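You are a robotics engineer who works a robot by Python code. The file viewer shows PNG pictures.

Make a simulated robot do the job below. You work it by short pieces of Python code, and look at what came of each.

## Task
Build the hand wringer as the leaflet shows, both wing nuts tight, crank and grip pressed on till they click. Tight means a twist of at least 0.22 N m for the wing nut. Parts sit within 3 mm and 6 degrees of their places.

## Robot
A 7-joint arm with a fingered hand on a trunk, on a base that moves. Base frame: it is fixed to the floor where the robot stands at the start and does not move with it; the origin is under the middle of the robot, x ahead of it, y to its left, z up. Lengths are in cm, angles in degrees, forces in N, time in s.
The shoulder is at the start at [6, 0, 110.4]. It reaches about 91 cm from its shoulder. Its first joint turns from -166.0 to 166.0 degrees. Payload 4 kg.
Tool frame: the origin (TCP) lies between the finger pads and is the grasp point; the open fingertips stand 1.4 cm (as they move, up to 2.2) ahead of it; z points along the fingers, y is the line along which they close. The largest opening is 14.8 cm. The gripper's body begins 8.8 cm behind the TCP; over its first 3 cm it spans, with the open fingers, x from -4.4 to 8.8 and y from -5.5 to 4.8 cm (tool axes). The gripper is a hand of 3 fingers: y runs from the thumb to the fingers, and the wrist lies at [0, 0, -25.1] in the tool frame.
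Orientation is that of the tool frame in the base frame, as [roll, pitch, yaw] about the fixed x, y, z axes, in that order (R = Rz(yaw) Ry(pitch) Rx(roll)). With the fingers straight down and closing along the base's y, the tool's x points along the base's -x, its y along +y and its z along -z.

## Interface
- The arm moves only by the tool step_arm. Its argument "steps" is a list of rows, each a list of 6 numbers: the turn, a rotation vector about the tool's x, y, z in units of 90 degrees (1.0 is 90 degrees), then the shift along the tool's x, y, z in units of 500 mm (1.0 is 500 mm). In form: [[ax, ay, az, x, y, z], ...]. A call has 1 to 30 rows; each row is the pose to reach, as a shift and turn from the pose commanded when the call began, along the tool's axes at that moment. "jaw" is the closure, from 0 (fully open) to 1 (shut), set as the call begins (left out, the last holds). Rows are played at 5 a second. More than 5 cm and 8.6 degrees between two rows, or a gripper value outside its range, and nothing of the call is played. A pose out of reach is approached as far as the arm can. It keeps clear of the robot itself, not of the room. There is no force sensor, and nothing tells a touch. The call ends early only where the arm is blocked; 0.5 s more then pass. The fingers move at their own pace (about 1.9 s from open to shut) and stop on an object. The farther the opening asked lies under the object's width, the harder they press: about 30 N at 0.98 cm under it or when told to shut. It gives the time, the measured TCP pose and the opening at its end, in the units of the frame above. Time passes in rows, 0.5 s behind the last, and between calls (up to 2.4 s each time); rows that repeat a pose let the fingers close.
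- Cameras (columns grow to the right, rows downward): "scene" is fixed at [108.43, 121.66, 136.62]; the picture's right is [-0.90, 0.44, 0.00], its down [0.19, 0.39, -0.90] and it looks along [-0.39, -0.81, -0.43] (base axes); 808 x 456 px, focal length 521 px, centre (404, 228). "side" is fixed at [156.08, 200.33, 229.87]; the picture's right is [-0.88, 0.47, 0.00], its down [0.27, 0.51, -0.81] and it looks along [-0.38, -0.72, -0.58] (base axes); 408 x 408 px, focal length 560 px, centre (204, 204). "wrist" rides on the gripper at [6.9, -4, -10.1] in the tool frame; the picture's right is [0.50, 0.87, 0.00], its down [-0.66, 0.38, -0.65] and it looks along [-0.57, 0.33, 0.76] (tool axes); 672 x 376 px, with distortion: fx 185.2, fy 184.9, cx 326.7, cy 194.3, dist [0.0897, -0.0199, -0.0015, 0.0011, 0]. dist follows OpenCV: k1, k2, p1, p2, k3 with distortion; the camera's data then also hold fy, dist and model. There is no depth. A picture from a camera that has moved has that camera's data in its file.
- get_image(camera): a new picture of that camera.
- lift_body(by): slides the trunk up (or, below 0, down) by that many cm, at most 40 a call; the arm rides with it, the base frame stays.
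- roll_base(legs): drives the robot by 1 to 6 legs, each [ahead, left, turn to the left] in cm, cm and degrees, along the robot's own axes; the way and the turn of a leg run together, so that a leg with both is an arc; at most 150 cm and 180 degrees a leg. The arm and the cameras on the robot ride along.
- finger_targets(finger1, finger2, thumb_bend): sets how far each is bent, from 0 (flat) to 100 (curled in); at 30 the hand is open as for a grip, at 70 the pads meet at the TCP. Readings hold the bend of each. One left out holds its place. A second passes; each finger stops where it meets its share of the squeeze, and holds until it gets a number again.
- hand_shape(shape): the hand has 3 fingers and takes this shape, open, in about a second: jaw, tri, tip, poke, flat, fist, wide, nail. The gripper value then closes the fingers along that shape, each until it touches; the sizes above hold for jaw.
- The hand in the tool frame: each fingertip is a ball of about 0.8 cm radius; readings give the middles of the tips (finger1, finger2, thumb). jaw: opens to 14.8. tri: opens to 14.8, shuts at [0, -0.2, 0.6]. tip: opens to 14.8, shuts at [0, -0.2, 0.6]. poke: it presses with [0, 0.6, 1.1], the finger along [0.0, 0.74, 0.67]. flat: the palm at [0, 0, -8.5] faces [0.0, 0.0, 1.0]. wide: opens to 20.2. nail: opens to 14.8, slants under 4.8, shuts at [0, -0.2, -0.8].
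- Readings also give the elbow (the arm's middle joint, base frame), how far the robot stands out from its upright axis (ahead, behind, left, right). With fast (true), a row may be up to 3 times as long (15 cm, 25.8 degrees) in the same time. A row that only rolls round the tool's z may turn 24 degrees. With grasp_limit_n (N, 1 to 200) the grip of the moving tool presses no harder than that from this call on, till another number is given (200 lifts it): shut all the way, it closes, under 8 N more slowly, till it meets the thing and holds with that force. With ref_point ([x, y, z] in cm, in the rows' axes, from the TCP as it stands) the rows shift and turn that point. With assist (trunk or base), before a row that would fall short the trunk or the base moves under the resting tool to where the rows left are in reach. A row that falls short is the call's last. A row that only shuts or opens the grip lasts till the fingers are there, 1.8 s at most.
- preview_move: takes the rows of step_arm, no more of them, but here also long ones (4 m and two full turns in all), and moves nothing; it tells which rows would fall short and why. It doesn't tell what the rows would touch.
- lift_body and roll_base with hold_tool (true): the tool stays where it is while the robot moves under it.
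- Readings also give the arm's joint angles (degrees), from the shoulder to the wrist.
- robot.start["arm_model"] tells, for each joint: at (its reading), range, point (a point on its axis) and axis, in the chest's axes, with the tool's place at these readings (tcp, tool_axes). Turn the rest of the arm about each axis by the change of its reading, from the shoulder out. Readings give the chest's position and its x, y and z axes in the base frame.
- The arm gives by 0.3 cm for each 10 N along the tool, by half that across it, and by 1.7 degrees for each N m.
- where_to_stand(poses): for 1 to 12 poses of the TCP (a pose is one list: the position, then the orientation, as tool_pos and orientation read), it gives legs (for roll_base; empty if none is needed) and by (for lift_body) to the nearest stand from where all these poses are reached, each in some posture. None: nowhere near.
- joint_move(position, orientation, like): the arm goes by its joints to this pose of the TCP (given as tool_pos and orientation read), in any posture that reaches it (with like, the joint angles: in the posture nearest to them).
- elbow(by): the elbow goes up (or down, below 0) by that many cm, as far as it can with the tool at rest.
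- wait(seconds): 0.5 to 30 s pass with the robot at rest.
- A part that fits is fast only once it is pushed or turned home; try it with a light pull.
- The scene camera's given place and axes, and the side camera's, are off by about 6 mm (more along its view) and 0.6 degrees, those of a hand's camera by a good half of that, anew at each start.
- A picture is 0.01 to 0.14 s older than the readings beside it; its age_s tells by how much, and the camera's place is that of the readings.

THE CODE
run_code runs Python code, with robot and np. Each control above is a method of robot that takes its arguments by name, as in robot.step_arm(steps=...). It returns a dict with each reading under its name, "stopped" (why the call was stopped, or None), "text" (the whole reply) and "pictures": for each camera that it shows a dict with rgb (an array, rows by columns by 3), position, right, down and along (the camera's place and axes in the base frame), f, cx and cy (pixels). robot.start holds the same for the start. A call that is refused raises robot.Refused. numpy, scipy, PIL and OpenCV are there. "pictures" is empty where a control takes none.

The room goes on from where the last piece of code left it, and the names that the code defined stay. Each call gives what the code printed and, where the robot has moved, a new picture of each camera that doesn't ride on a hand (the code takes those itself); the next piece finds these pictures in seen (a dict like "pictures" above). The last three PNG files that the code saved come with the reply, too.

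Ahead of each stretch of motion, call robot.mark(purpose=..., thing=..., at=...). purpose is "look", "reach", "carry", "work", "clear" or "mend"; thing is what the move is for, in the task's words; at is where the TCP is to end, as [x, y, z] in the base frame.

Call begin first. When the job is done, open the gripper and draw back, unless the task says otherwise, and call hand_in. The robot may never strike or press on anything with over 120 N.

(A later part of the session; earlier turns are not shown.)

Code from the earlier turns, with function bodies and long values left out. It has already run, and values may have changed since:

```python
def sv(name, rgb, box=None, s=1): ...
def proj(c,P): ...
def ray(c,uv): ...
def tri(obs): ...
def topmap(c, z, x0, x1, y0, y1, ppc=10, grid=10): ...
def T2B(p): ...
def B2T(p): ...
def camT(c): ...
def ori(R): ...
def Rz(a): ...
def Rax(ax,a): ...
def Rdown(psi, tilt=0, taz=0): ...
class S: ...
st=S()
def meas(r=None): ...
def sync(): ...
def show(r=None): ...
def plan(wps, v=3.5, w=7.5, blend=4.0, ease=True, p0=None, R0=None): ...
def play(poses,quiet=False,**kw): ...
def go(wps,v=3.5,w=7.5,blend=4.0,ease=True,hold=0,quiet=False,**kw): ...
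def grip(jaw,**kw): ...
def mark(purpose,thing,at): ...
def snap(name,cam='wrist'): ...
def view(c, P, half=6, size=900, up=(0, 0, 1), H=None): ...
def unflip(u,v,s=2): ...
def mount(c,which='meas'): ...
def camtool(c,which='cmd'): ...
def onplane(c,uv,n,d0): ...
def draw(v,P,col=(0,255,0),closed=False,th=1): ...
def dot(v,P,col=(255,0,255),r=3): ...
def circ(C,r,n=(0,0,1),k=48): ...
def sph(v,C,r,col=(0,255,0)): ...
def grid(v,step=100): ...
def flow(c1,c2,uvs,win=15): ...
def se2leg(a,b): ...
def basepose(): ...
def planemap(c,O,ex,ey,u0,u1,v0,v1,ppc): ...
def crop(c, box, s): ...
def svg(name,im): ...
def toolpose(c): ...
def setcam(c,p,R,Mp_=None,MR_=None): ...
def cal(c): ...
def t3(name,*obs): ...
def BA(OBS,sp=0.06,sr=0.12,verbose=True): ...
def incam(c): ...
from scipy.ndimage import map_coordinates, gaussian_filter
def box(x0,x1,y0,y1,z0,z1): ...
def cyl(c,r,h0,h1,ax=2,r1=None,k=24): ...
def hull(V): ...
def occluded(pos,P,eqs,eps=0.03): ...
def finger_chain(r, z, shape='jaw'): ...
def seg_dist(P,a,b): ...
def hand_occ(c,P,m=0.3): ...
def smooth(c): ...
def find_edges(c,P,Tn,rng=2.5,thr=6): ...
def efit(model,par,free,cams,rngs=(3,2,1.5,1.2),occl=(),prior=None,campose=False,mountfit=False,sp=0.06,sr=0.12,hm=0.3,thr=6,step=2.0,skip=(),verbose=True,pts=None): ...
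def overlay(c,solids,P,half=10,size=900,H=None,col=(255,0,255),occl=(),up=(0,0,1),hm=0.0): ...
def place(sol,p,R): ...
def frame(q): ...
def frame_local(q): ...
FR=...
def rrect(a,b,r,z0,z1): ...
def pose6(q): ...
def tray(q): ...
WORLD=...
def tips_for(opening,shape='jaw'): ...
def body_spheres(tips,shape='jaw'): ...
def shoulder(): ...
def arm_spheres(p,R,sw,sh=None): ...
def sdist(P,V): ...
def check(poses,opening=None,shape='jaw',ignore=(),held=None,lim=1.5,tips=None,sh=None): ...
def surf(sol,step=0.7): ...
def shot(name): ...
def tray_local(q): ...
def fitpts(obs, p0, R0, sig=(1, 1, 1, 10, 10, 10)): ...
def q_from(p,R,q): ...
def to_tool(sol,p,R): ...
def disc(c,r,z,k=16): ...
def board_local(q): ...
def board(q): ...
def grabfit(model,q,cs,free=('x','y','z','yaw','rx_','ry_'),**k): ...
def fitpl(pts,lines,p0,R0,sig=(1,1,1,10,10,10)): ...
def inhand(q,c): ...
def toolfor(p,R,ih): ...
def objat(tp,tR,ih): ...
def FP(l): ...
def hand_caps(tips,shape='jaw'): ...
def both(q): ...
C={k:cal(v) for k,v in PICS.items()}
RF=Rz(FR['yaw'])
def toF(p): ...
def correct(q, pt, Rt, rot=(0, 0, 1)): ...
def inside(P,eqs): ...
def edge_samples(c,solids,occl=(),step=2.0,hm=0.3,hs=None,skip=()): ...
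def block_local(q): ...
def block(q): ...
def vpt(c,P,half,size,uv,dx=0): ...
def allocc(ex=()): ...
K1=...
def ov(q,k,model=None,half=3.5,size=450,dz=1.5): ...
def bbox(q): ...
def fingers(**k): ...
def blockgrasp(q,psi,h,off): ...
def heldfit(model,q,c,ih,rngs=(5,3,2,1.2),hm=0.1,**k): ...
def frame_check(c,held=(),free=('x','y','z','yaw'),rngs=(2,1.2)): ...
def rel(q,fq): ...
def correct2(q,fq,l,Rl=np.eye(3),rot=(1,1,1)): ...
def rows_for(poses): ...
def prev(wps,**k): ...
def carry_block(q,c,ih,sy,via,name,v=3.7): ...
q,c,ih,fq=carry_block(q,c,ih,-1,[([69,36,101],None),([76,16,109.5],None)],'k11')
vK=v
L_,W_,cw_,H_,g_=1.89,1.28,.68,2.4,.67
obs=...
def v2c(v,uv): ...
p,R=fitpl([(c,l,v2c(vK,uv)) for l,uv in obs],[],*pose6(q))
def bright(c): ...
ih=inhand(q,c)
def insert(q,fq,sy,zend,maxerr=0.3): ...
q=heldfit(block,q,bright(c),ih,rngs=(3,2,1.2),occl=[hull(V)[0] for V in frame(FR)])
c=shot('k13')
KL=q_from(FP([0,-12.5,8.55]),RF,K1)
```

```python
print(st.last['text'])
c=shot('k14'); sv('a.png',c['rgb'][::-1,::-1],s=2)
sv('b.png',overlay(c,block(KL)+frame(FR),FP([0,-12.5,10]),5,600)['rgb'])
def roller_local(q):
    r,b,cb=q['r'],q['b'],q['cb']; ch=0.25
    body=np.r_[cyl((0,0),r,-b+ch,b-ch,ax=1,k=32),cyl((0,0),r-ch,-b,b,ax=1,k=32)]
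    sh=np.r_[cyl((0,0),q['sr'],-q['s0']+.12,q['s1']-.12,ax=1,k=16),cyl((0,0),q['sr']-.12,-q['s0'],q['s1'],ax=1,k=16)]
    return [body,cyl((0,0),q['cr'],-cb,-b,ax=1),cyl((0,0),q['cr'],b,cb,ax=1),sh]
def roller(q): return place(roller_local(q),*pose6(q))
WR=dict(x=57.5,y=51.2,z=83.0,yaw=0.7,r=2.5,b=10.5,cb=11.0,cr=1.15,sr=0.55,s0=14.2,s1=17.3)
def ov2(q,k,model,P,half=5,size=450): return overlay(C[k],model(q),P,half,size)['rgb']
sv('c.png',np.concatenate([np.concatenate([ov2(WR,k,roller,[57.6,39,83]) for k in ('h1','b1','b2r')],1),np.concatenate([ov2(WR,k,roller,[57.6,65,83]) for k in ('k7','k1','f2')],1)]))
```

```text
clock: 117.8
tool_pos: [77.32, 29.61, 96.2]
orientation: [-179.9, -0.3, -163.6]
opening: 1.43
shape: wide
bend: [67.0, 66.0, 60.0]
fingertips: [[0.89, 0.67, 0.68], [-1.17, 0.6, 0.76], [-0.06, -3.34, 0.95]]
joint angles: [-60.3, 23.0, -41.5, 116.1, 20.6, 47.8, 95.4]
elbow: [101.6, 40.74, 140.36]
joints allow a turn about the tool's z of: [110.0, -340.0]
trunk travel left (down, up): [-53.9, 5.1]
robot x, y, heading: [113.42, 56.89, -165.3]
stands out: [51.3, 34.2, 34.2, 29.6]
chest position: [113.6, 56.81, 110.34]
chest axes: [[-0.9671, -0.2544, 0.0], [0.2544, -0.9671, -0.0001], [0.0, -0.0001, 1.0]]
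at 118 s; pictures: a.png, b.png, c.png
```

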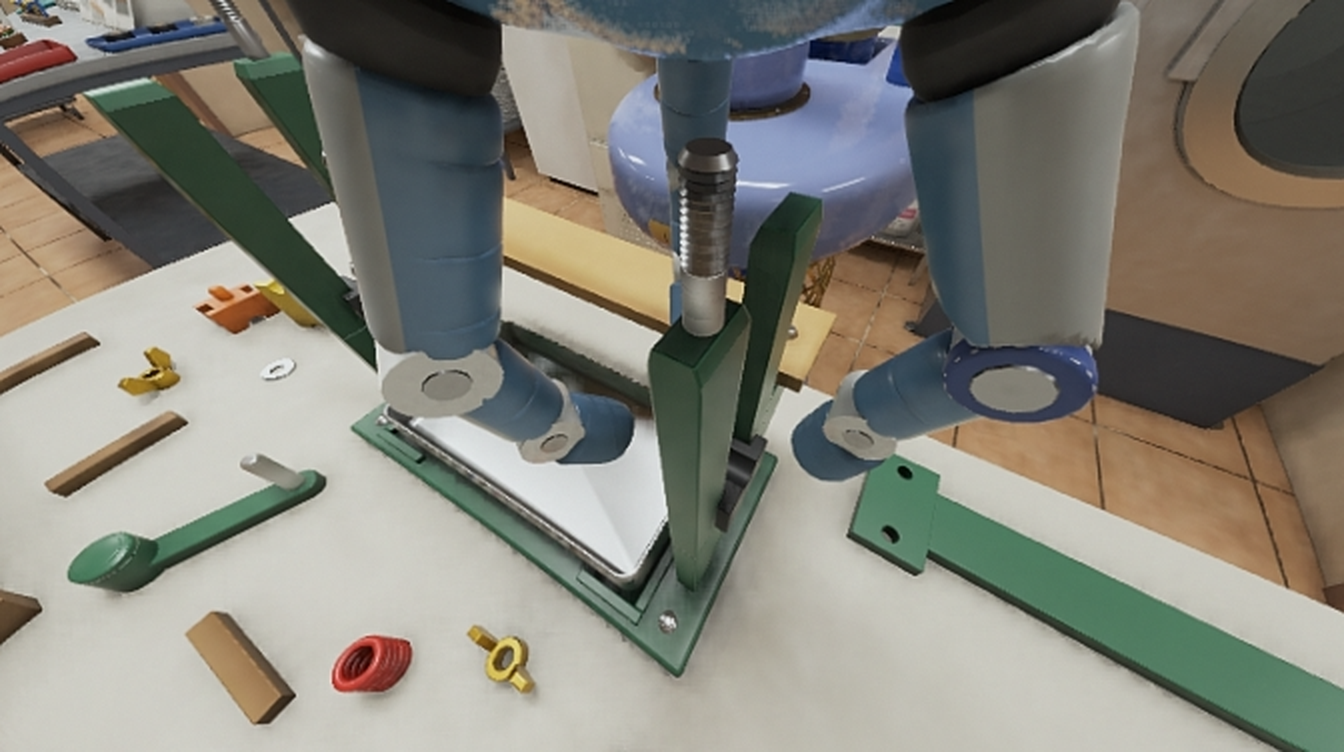

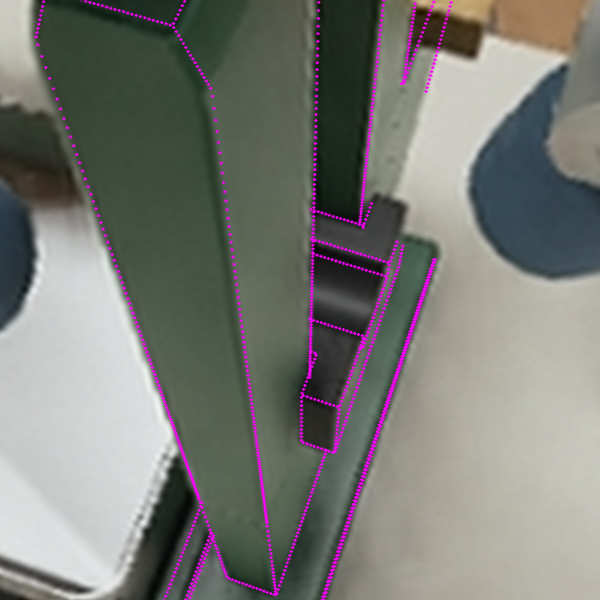

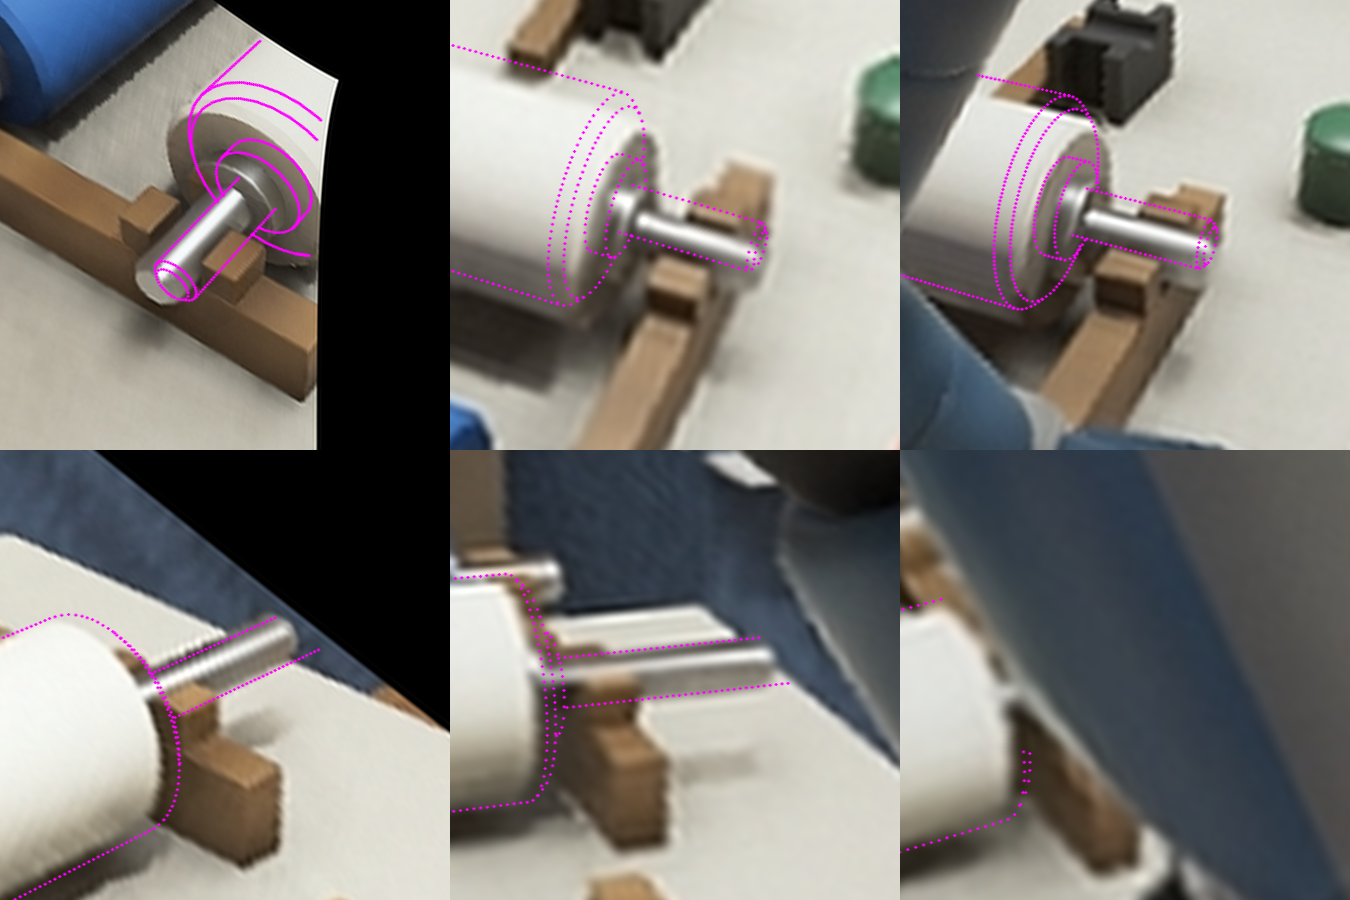

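```python
crad=[hull(V)[0] for V in [box(44.8,61.5,37.0,38.4,80,82.4),box(44.5,61.3,62.5,63.9,80,82.4)]]
WR.update(x=57.15,y=50.8,z=82.95,r=2.4,b=10.5,cb=11.0,s0=14.0,s1=17.6,cr=1.1)
BR=dict(WR,x=48.7,y=50.6,s1=14.0)
def rollers(q):
    w=dict(WR,**{k:q[k] for k in WR}); b=dict(w,x=q['bx_'],y=q['by_'],yaw=q['byaw'],s1=q['s0'])
    return roller(w)+roller(b)
Q=dict(WR,bx_=48.7,by_=50.6,byaw=0.7)
names=['b1','b2r','b3','b4','h1','h4','k1','k4','k7','k8','k10','f1','f2','f7','g8','h5','h6']
Q=efit(rollers,Q,list(Q),[C[k] for k in names],rngs=(3,2,1.5,1),occl=crad+allocc(),step=3,prior=dict(cr=.1,sr=.05))
WR={k:Q[k] for k in WR}; BR=dict(WR,x=Q['bx_'],y=Q['by_'],yaw=Q['byaw'],s1=Q['s0'])
sv('c.png',np.concatenate([np.concatenate([ov2(Q,k,rollers,[55,39,83],7) for k in ('h1','b1','b4')],1),np.concatenate([ov2(Q,k,rollers,[56,65,83],7) for k in ('k7','k1','b2r')],1)]))
```

```text
x=57.154(0.00) y=50.873(0.01) z=82.843(0.01) yaw=0.617(0.03) r=2.388(0.00) b=10.672(0.01) cb=11.191(0.02) cr=1.169(0.02) sr=0.589(0.01) s0=14.062(0.02) s1=16.564(0.04) bx_=48.637(0.01) by_=50.793(0.01) byaw=0.732(0.08)
   b1 176 med|e|=0.27 
   b2r 182 med|e|=0.35 
   b3 76 med|e|=0.29 
   b4 46 med|e|=0.27 
   h1 140 med|e|=0.32 
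   h4 182 med|e|=0.46 
   k1 146 med|e|=0.28 
   k4 137 med|e|=0.42 
   k7 114 med|e|=0.19 
   k8 161 med|e|=0.36 
   k10 32 med|e|=0.40 
   f1 53 med|e|=0.49 
   f2 64 med|e|=0.23 
   f7 111 med|e|=0.37 
   g8 111 med|e|=0.29 
   h5 81 med|e|=0.19 
   h6 73 med|e|=0.18
at 118 s; pictures: c.png
```

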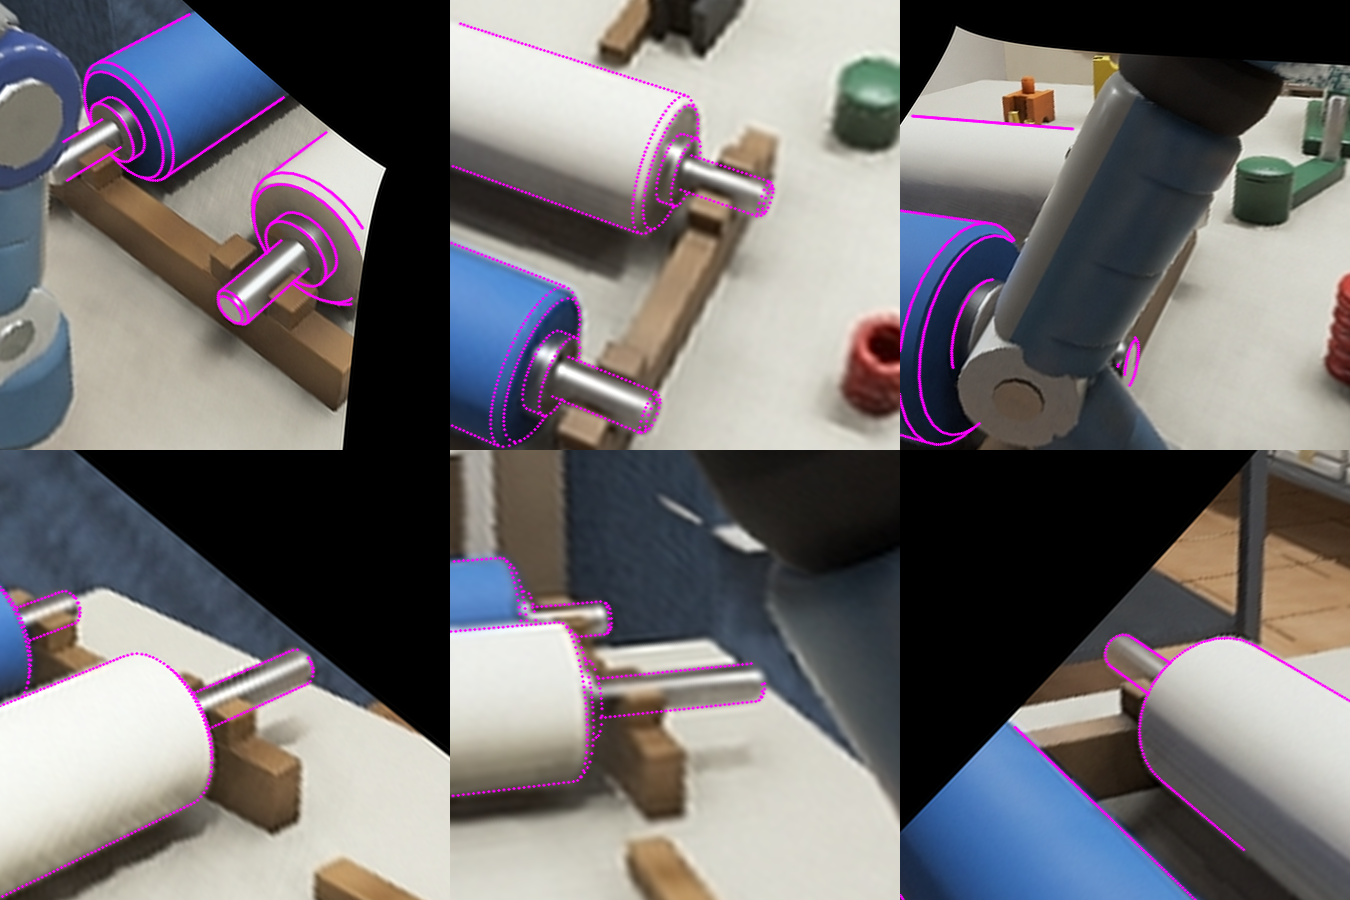

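```python
WR.update(r=2.4,sr=.6,cb=11.15); BR.update(r=2.4,sr=.6,cb=11.15)
WORLD['white']=roller(WR); WORLD['blue']=roller(BR); WORLD['cradle']=[box(44.8,61.5,37.0,38.4,80,83.3),box(44.5,61.3,62.5,64,80,83.3)]
def rollerpose(cen,yaw,lean,off=1.05,dz=0.0):
    # lean > 0: wrist toward the robot
    R=Rz(yaw)@Rax([0,1,0],lean)@Rdown(90)
    return np.array(cen,float)+R@[0,off,-dz],R
gp,gR=rollerpose(pose6(WR)[0],WR['yaw'],18); print(gp)
pre=gp-gR[:,2]*7
wp=[(st.p+[0,0,11],None),([77,25,109],Rdown(35)),([64,46,100],Rdown(80,12,180)),(pre,gR)]
ps=plan(wp,v=4,blend=4); check(ps,9,lim=1.5); check(plan([(gp,gR)],p0=pre,R0=gR),9); prev(wp+[(gp,gR)])
for lean in (-30,-40,-50):
    p,R=rollerpose(FP([0,0,10.9]),FR['yaw'],lean); print(lean); check([(p,R)],6.8); check([(p,R),(p-R[:,2]*8,R)],8.4)
```

```text
[56.156 50.862 83.168]
clearance: all over 1.5
clearance: white-f2distal 0.46 at [56.4 50.9 84. ]; table-thumbdistal 0.14 at [56.2 50.9 83.2]
every row is in reach
-30
clearance: board-thumbdistal 0.42 at [81.5 20.  90.4]
clearance: board-thumbdistal -0.27 at [81.5 20.  90.4]
-40
clearance: board-thumbdistal 0.65 at [81.6 20.  90.3]
clearance: board-thumbdistal 0.04 at [81.6 20.  90.3]
-50
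clearance: board-thumbdistal 0.97 at [81.7 20.  90.1]
clearance: board-thumbdistal 0.47 at [81.7 20.  90.1]
at 118 s; pictures: scene, side
```

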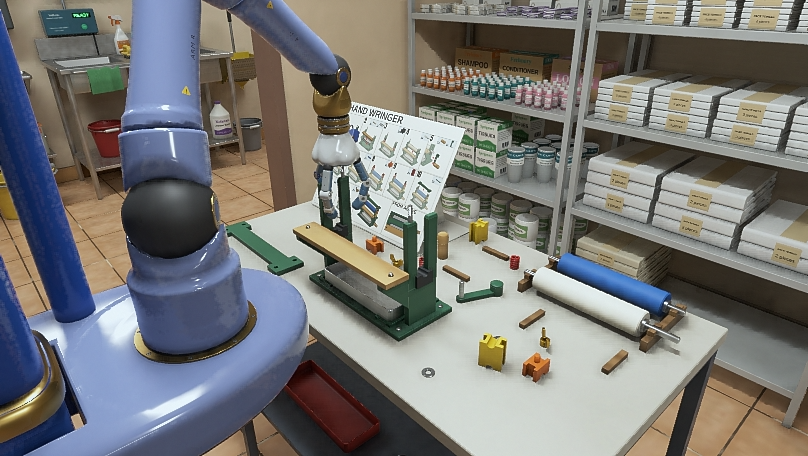

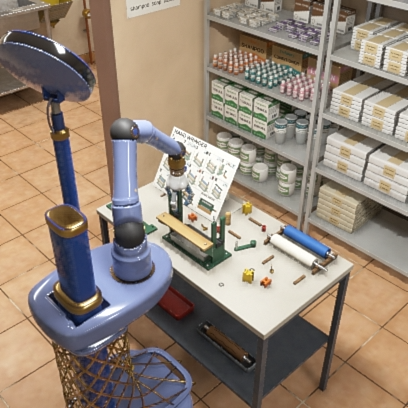

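```python
gp,gR=rollerpose(pose6(WR)[0],WR['yaw'],14); pre=gp-gR[:,2]*6.5
mark('reach','white roller',gp)
wp=[(st.p+[0,0,11],None),([77,25,109],Rdown(35)),([64,46,100],Rdown(80,12,180)),(pre,gR)]
ps=plan(wp,v=4,blend=4)
if prev(wp+[(gp,gR)]):
    play(ps,jaw=0.55); print(st.last['fingertips'])
    c=shot('r1'); sv('a.png',c['rgb'][::-1,::-1],s=2)
    q=efit(roller,WR,['x','y','yaw'],[c],rngs=(2.5,1.5,1),occl=crad,step=1.5)
```

```text
every row is in reach
t=122.7 T-pos [57.79 51.   89.36] err [ 0.08  0.12 -0.04] rot err [0.1 0.1 0.2] open 9.17 bend [46.0, 46.0, 46.0] J [12.7, 58.0, -23.8, 63.2, 33.3, 52.1, -43.2] stopped: None
[[4.59, 2.63, 0.59], [-4.54, 2.68, 0.57], [0.07, -5.45, 0.65]]
x=57.145(0.01) y=50.748(0.04) yaw=0.530(0.05)
   r1 335 med|e|=0.21
at 123 s; pictures: scene, side, a.png
```

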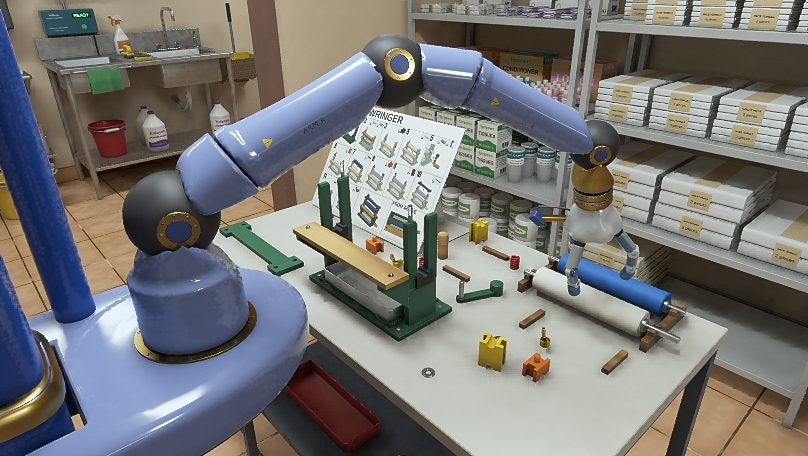

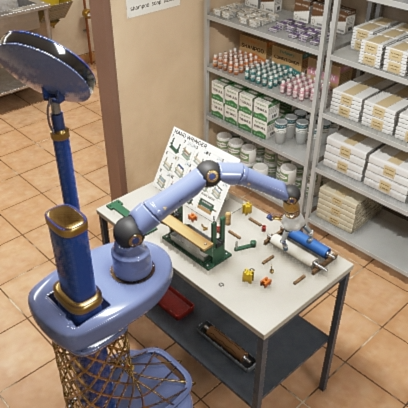

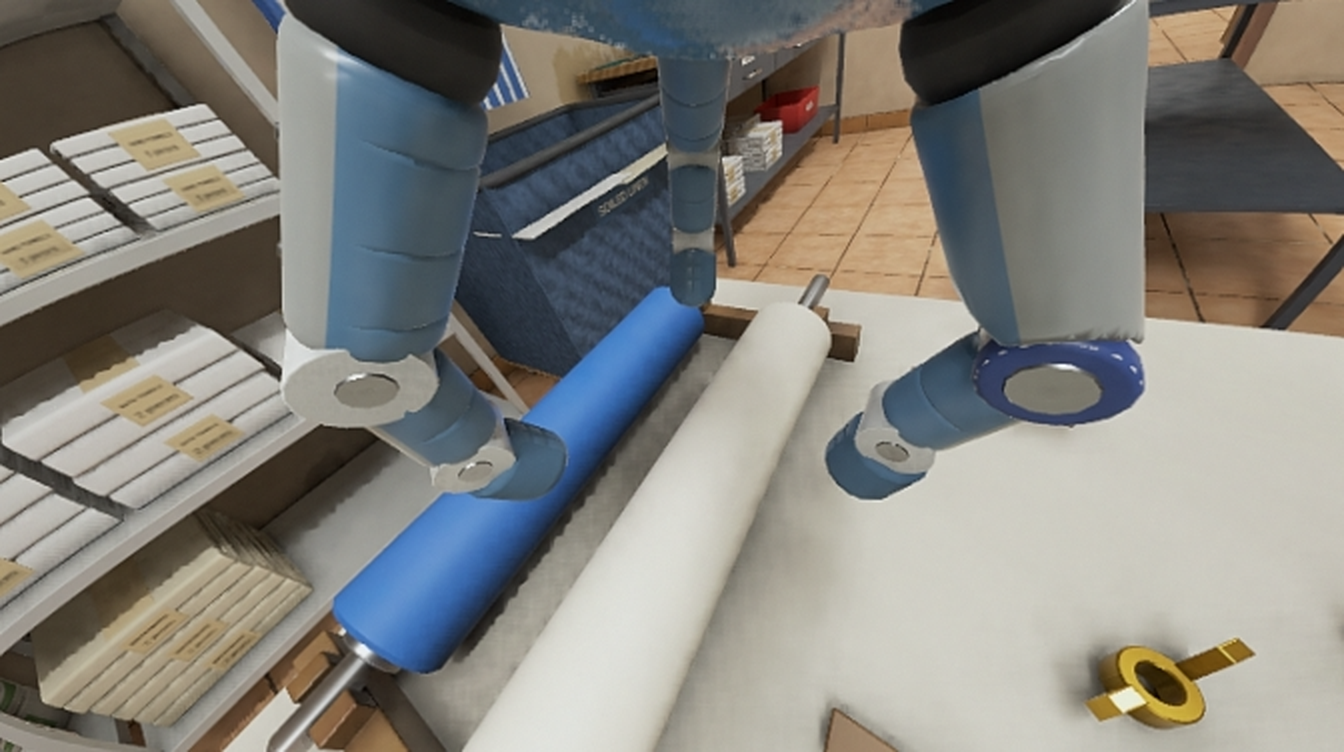

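```python
go([(gp-[0.05,0.05,0.08],gR)],v=1.8)
c=shot('r2'); q2=efit(roller,WR,['x','y','yaw'],[c],rngs=(2.5,1.5,1),occl=crad,step=1.5)
play([(st.p,st.R)],jaw=0.85,grasp_limit_n=20); print(st.last['fingertips'])
c=shot('r3'); sv('b.png',c['rgb'][::-1,::-1],s=2)
```

```text
t=124.2 T-pos [56.04 50.71 83.1 ] err [-0.04 -0.11  0.08] rot err [0.1 0.2 0.1] open 9.17 bend [46.0, 46.0, 46.0] J [13.8, 66.4, -21.8, 57.3, 34.0, 48.9, -42.2] stopped: None
x=57.060(0.00) y=50.724(0.04) yaw=0.483(0.04)
   r2 371 med|e|=0.13 
t=125.7 T-pos [56.02 50.88 82.76] err [-0.07  0.07 -0.26] rot err [0.1 0.2 0.1] open 5.12 bend [62.0, 63.0, 54.0] J [13.8, 66.7, -21.8, 57.1, 34.1, 48.7, -42.2] stopped: None
[[1.75, 1.72, 0.3], [-1.74, 1.7, 0.28], [-0.02, -3.84, 0.63]]
at 126 s; pictures: scene, side, b.png
```

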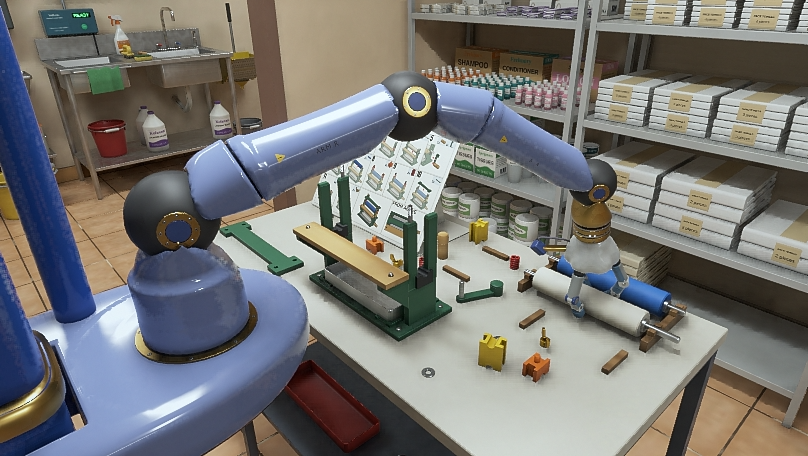

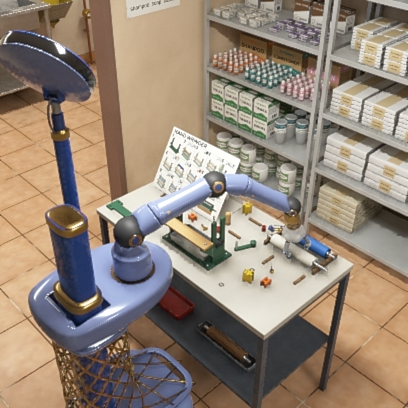

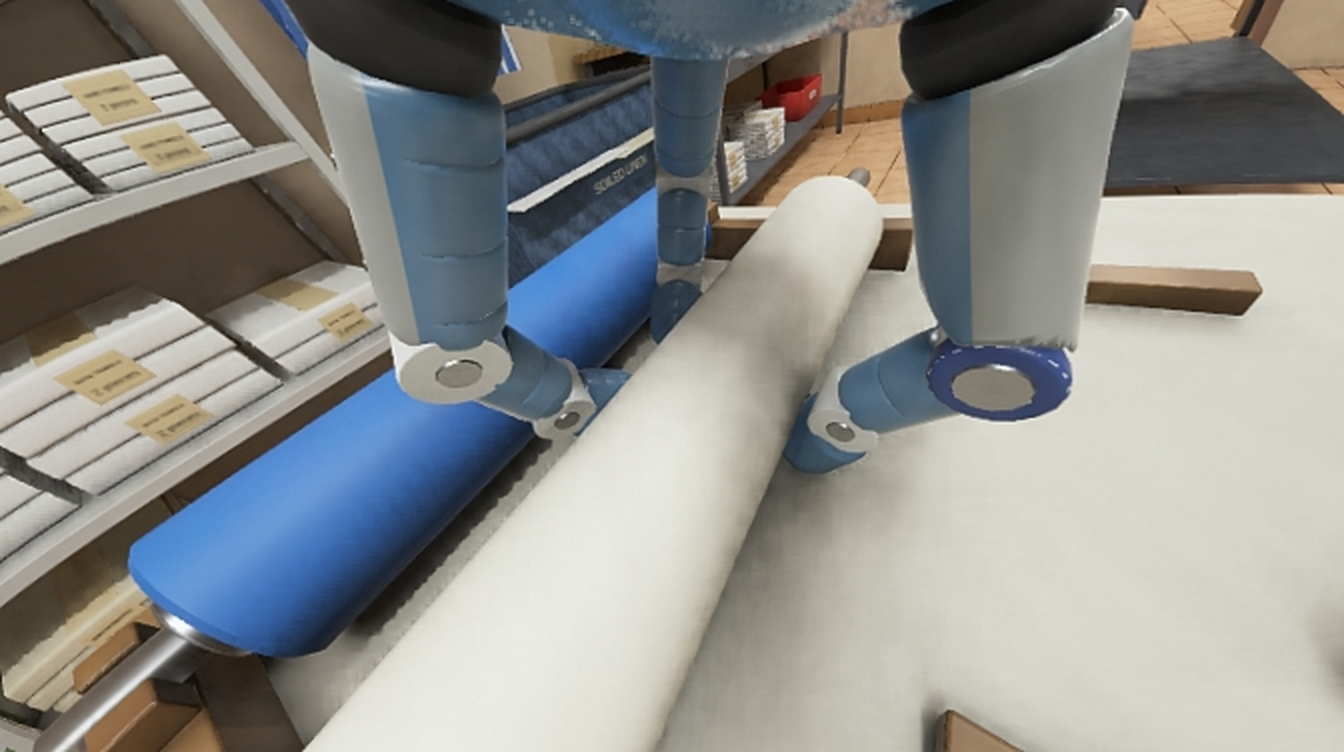

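```python
mark('carry','white roller',rollerpose(FP([0,0,10.9]),FR['yaw'],-45)[0])
del WORLD['white']
ih0=inhand(dict(WR,x=57.1,y=50.8),C['r3']); print(ih0[0])
go([(st.p+[0.3,0,7],None)],v=1.8); print(st.last['fingertips'])
c=shot('r4'); sv('b.png',c['rgb'][::-1,::-1],s=2)
def rollfit(q,c,ih,rngs=(6,4,2,1.2),py=0.15,**k):
    p,R=objat(*c['tool'],ih); a=R[:,1]
    q=dict(q,x=p[0],y=p[1],z=p[2],yaw=np.degrees(np.arctan2(-a[0],a[1])),rx_=np.degrees(np.arcsin(a[2])),ry_=0)
    return efit(roller,q,['x','y','z','yaw','rx_'],[c],rngs=rngs,step=1.5,prior=dict(y=py),thr=4,**k)
q=rollfit(WR,c,ih0); ih=inhand(q,c); print(ih[0],ih[1][:,1])
sv('a.png',overlay(c,roller(q),pose6(q)[0]+[0,2,0],14,1000,H=800)['rgb'])
s5=camT(seen['scene'])
```

```text
[ 0.026 -1.072 -0.339]
t=127.3 T-pos [56.44 50.81 89.98] err [ 0.06 -0.   -0.04] rot err [0.2 0.3 0.1] open 5.03 bend [63.0, 64.0, 54.0] J [13.1, 59.4, -23.0, 58.6, 31.7, 54.3, -40.4] stopped: None
[[1.7, 1.72, 0.11], [-1.62, 1.71, 0.22], [-0.03, -3.88, 0.59]]
x=57.553(0.01) y=50.751(0.08) z=90.095(0.01) yaw=0.928(0.09) rx_=-0.200(0.12)
   r4 354 med|e|=0.09 
[-0.009 -1.18  -0.327] [-1.     0.001  0.007]
at 127 s; pictures: scene, side, b.png, a.png
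```

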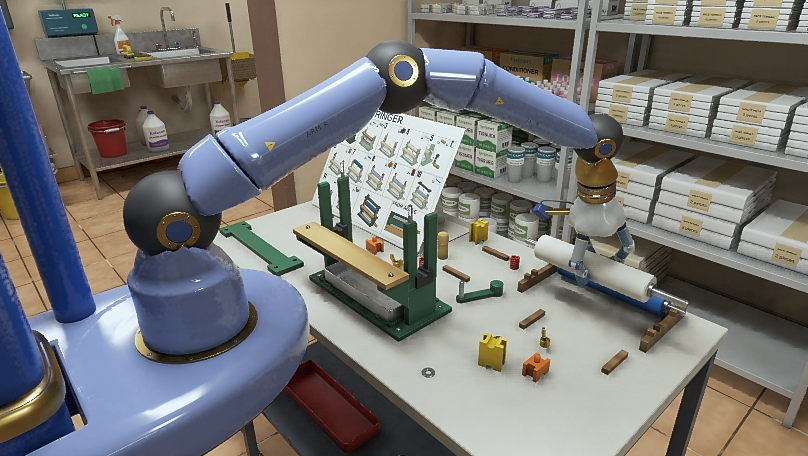

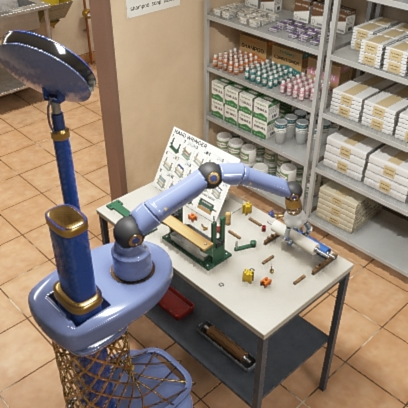

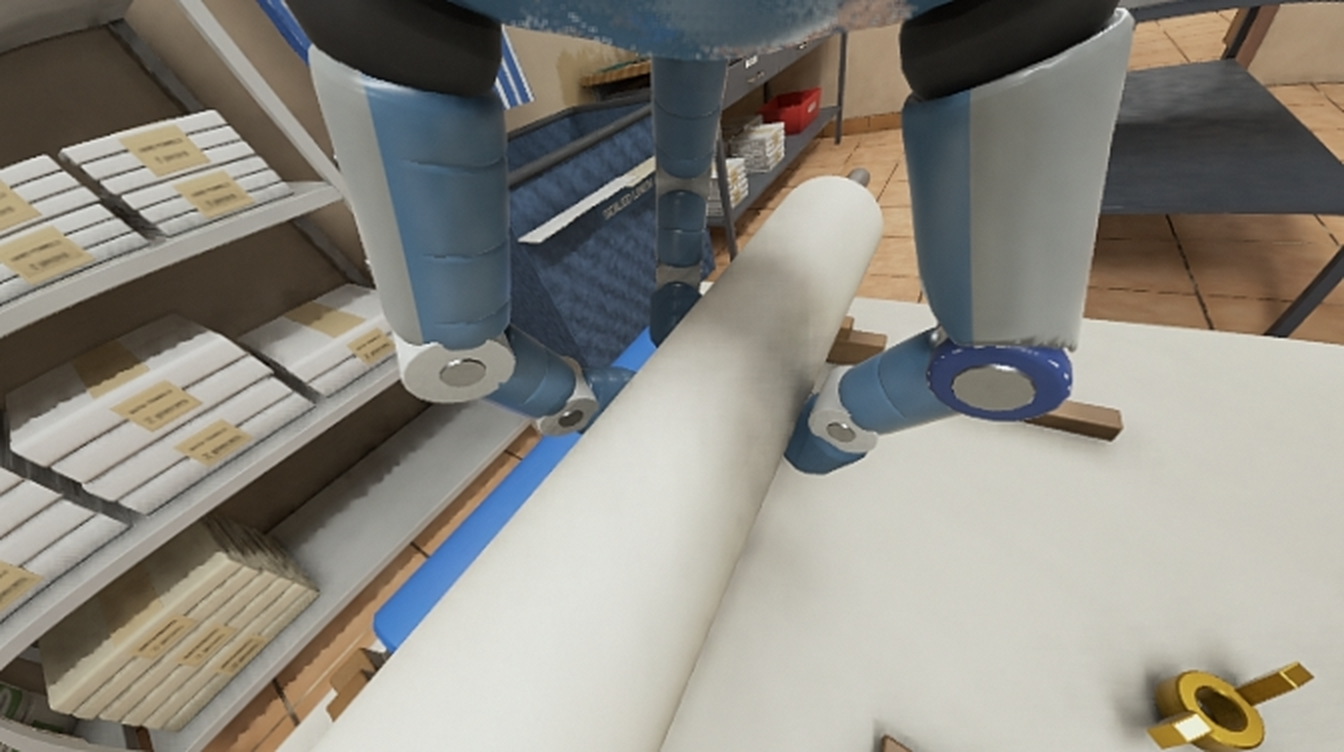

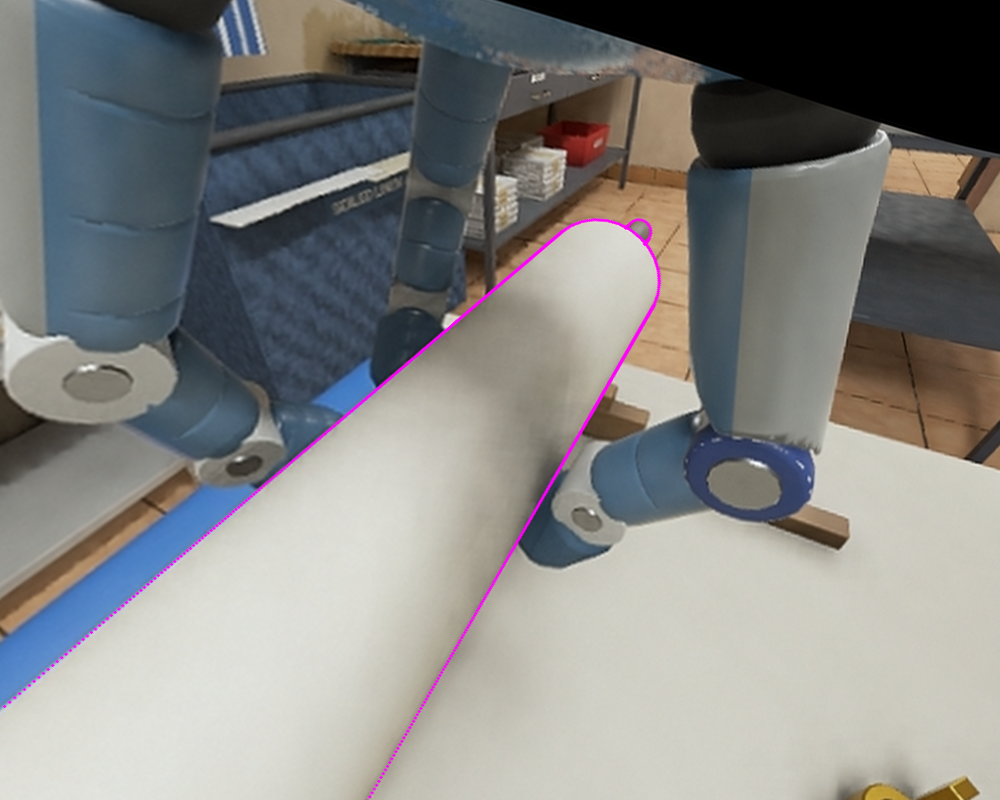

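```python
def rollat(z,lean,ih,l0,dx=0,dy=0): return toolfor(FP([dx,dy,z]),RF@Rax([0,1,0],lean-l0),ih)
held=surf(to_tool(roller(q),*c['tool']),1.0)
wp=[([60,47,100],Rdown(90.6,10,180)),rollat(27,3,ih,14,-12,4),rollat(27,-3,ih,14),rollat(22.3,-8,ih,14)]
ps=plan(wp,v=3.2,blend=4); check(ps,held=held,lim=1.5)
wp2=[rollat(z,l,ih,14) for z,l in ((19,-18),(16,-32),(13.5,-44),(10.9,-45))]
check(plan(wp2,p0=wp[-1][0],R0=wp[-1][1],v=1.5,w=5),held=held[np.abs(held[:,0])<10.8],lim=1.5)
if prev(wp+wp2):
    play(ps); print(st.last['fingertips'])
    c=shot('r5'); q=rollfit(WR,c,ih,rngs=(3,2,1.2)); fq=frame_check(c,roller(q)); print(rel(q,fq))
    sv('a.png',c['rgb'][::-1,::-1],s=2)
```

```text
clearance: frame-held 0.99 at [ 81.3  20.  101.8]
clearance: frame-held 1.22 at [ 81.3  20.  100.2]; board-thumbdistal 0.87 at [81.8 20.  91.1]; in_kR-held 0.54 at [81.8 20.  90.7]; in_kL-held 0.54 at [81.8 20.  90.2]
every row is in reach
t=131.6 T-pos [ 81.32  20.06 101.62] err [ 0.03  0.06 -0.23] rot err [-0.3  0.1 -0. ] open 4.9 bend [65.0, 65.0, 54.0] J [-34.5, 16.6, -30.4, 110.1, 9.7, 63.4, -1.0] stopped: None
[[1.24, 1.73, 0.09], [-1.28, 1.72, 0.21], [-0.03, -3.88, 0.59]]
x=82.476(0.00) y=20.077(0.07) z=102.241(0.01) yaw=0.147(0.04) rx_=-0.385(0.11)
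   r5 361 med|e|=0.12 
x=82.441(0.04) y=20.008(0.07) z=80.008(0.05) yaw=0.633(0.18)
   r5 53 med|e|=0.18 
(array([ 0.036,  0.068, 22.232]), array([-0.385,  0.   , -0.486]))
at 132 s; pictures: scene, side, a.png
```

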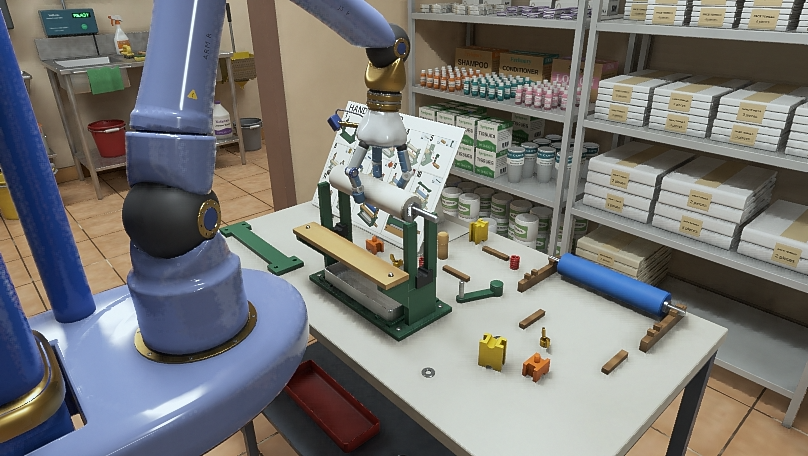

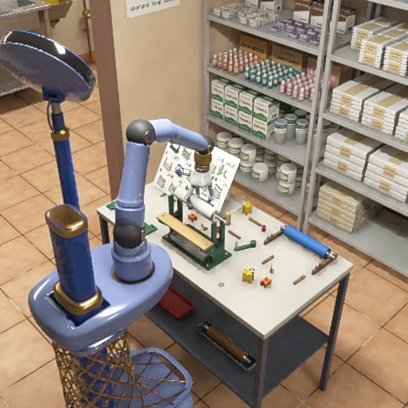

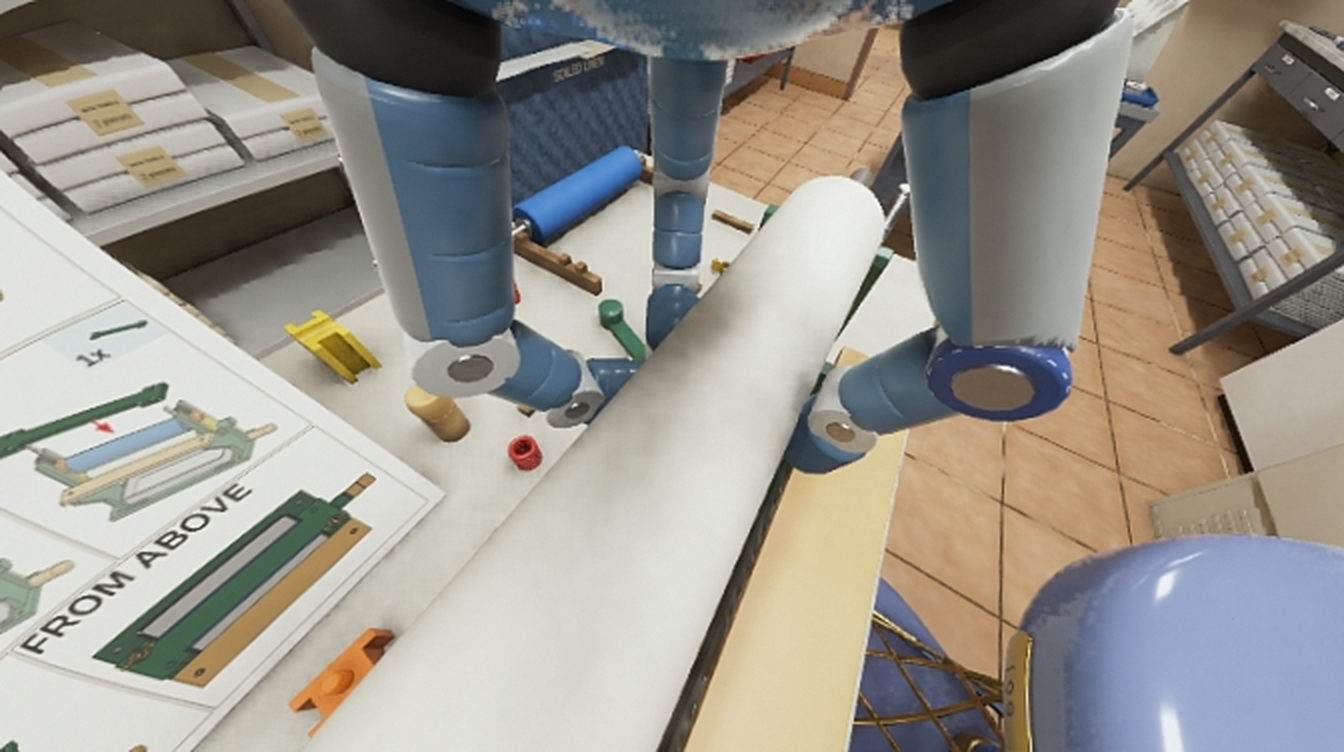

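```python
ih=inhand(q,c); print(ih[0])
wp2=[rollat(z,l,ih,-8) for z,l in ((19.3,-18),(16.3,-32),(13.8,-44),(12.7,-45))]
go(wp2,v=1.5,w=4.5,blend=1); print(st.last['fingertips'])
c=shot('r6'); q=rollfit(WR,c,ih,rngs=(3,2,1.2),occl=[hull(V)[0] for V in frame(FR)]); fq=frame_check(c,roller(q)); print(rel(q,fq),rel(q,FR))
sv('a.png',c['rgb'][::-1,::-1],s=2)
```

```text
[-0.002 -1.181 -0.375]
t=134.0 T-pos [81.89 20.1  91.64] err [0.05 0.09 0.01] rot err [0.1 0.4 0. ] open 4.78 bend [65.0, 65.0, 55.0] J [-22.2, 52.9, -24.1, 83.0, 17.2, 93.1, -8.7] stopped: None
[[1.3, 1.83, 0.23], [-1.21, 1.79, 0.18], [0.02, -3.7, 0.62]]
x=82.304(0.01) y=20.008(0.07) z=92.692(0.01) yaw=0.936(0.05) rx_=-0.258(0.10)
   r6 352 med|e|=0.06 
x=82.342(0.00) y=20.051(0.01) z=80.037(0.02) yaw=0.497(0.02)
   r6 372 med|e|=0.16 
(array([-0.038, -0.043, 12.655]), array([-0.258,  0.   ,  0.439])) (array([-0.116, -0.008, 12.662]), array([-0.258,  0.   ,  0.286]))
at 134 s; pictures: scene, side, a.png
```

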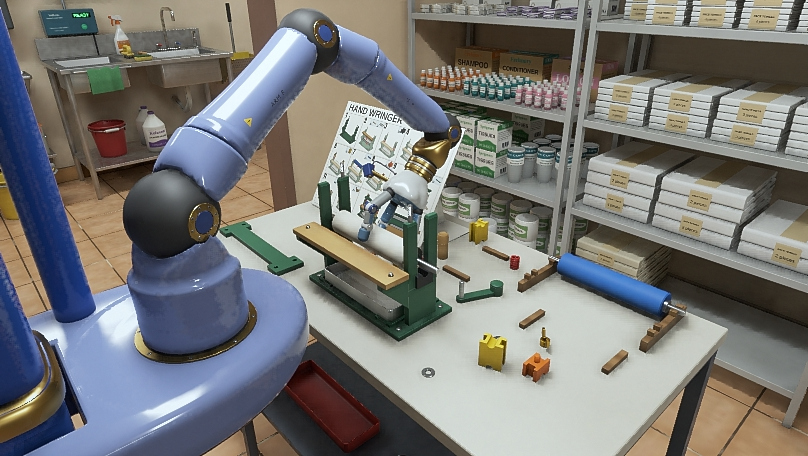

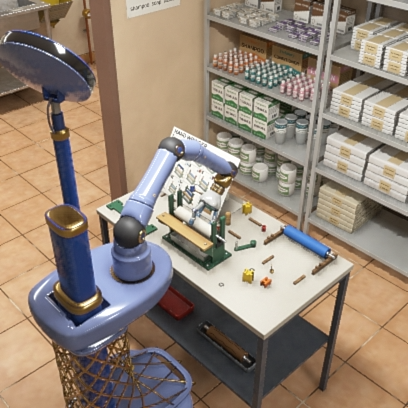

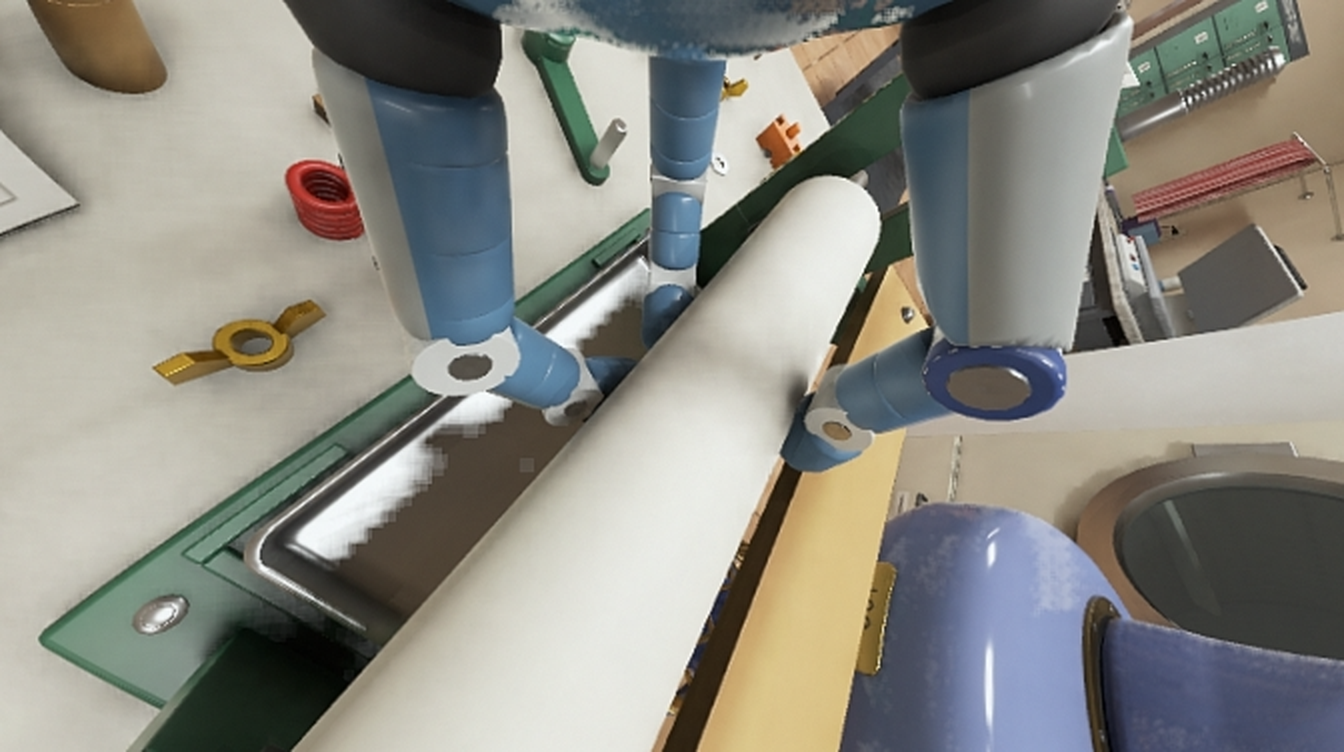

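```python
ih=inhand(q,c)
tp,tR=correct2(q,fq,[0,0,10.85],rot=(1,0,1))
go([(tp+[0,0,1.4],tR),(tp,tR)],v=0.4,blend=0,ease=False); print(st.last['fingertips'])
c=shot('r7'); q=rollfit(WR,c,ih,rngs=(6,4,2,1.2),occl=[hull(V)[0] for V in frame(FR)]); fq=frame_check(c,roller(q)); print(rel(q,fq),rel(q,FR))
sv('a.png',overlay(c,roller(q),pose6(q)[0]+[0,2,0],14,1000,H=800)['rgb'])
```

```text
t=135.2 T-pos [81.94 20.21 90.03] err [0.06 0.15 0.2 ] rot err [0.2 0.1 0.2] open 4.77 bend [65.0, 65.0, 55.0] J [-21.7, 55.0, -23.7, 82.6, 17.7, 91.8, -8.4] stopped: None
[[1.27, 1.76, 0.13], [-1.21, 1.79, 0.18], [0.02, -3.7, 0.62]]
x=82.352(0.01) y=20.070(0.07) z=90.989(0.01) yaw=0.370(0.06) rx_=-0.027(0.13)
   r7 347 med|e|=0.06 
x=82.349(0.00) y=20.001(0.01) z=80.054(0.01) yaw=0.576(0.02)
   r7 424 med|e|=0.17 
(array([ 0.003,  0.069, 10.934]), array([-0.027,  0.   , -0.205])) (array([-0.068,  0.054, 10.959]), array([-0.027,  0.   , -0.28 ]))
at 135 s; pictures: scene, side, a.png
```

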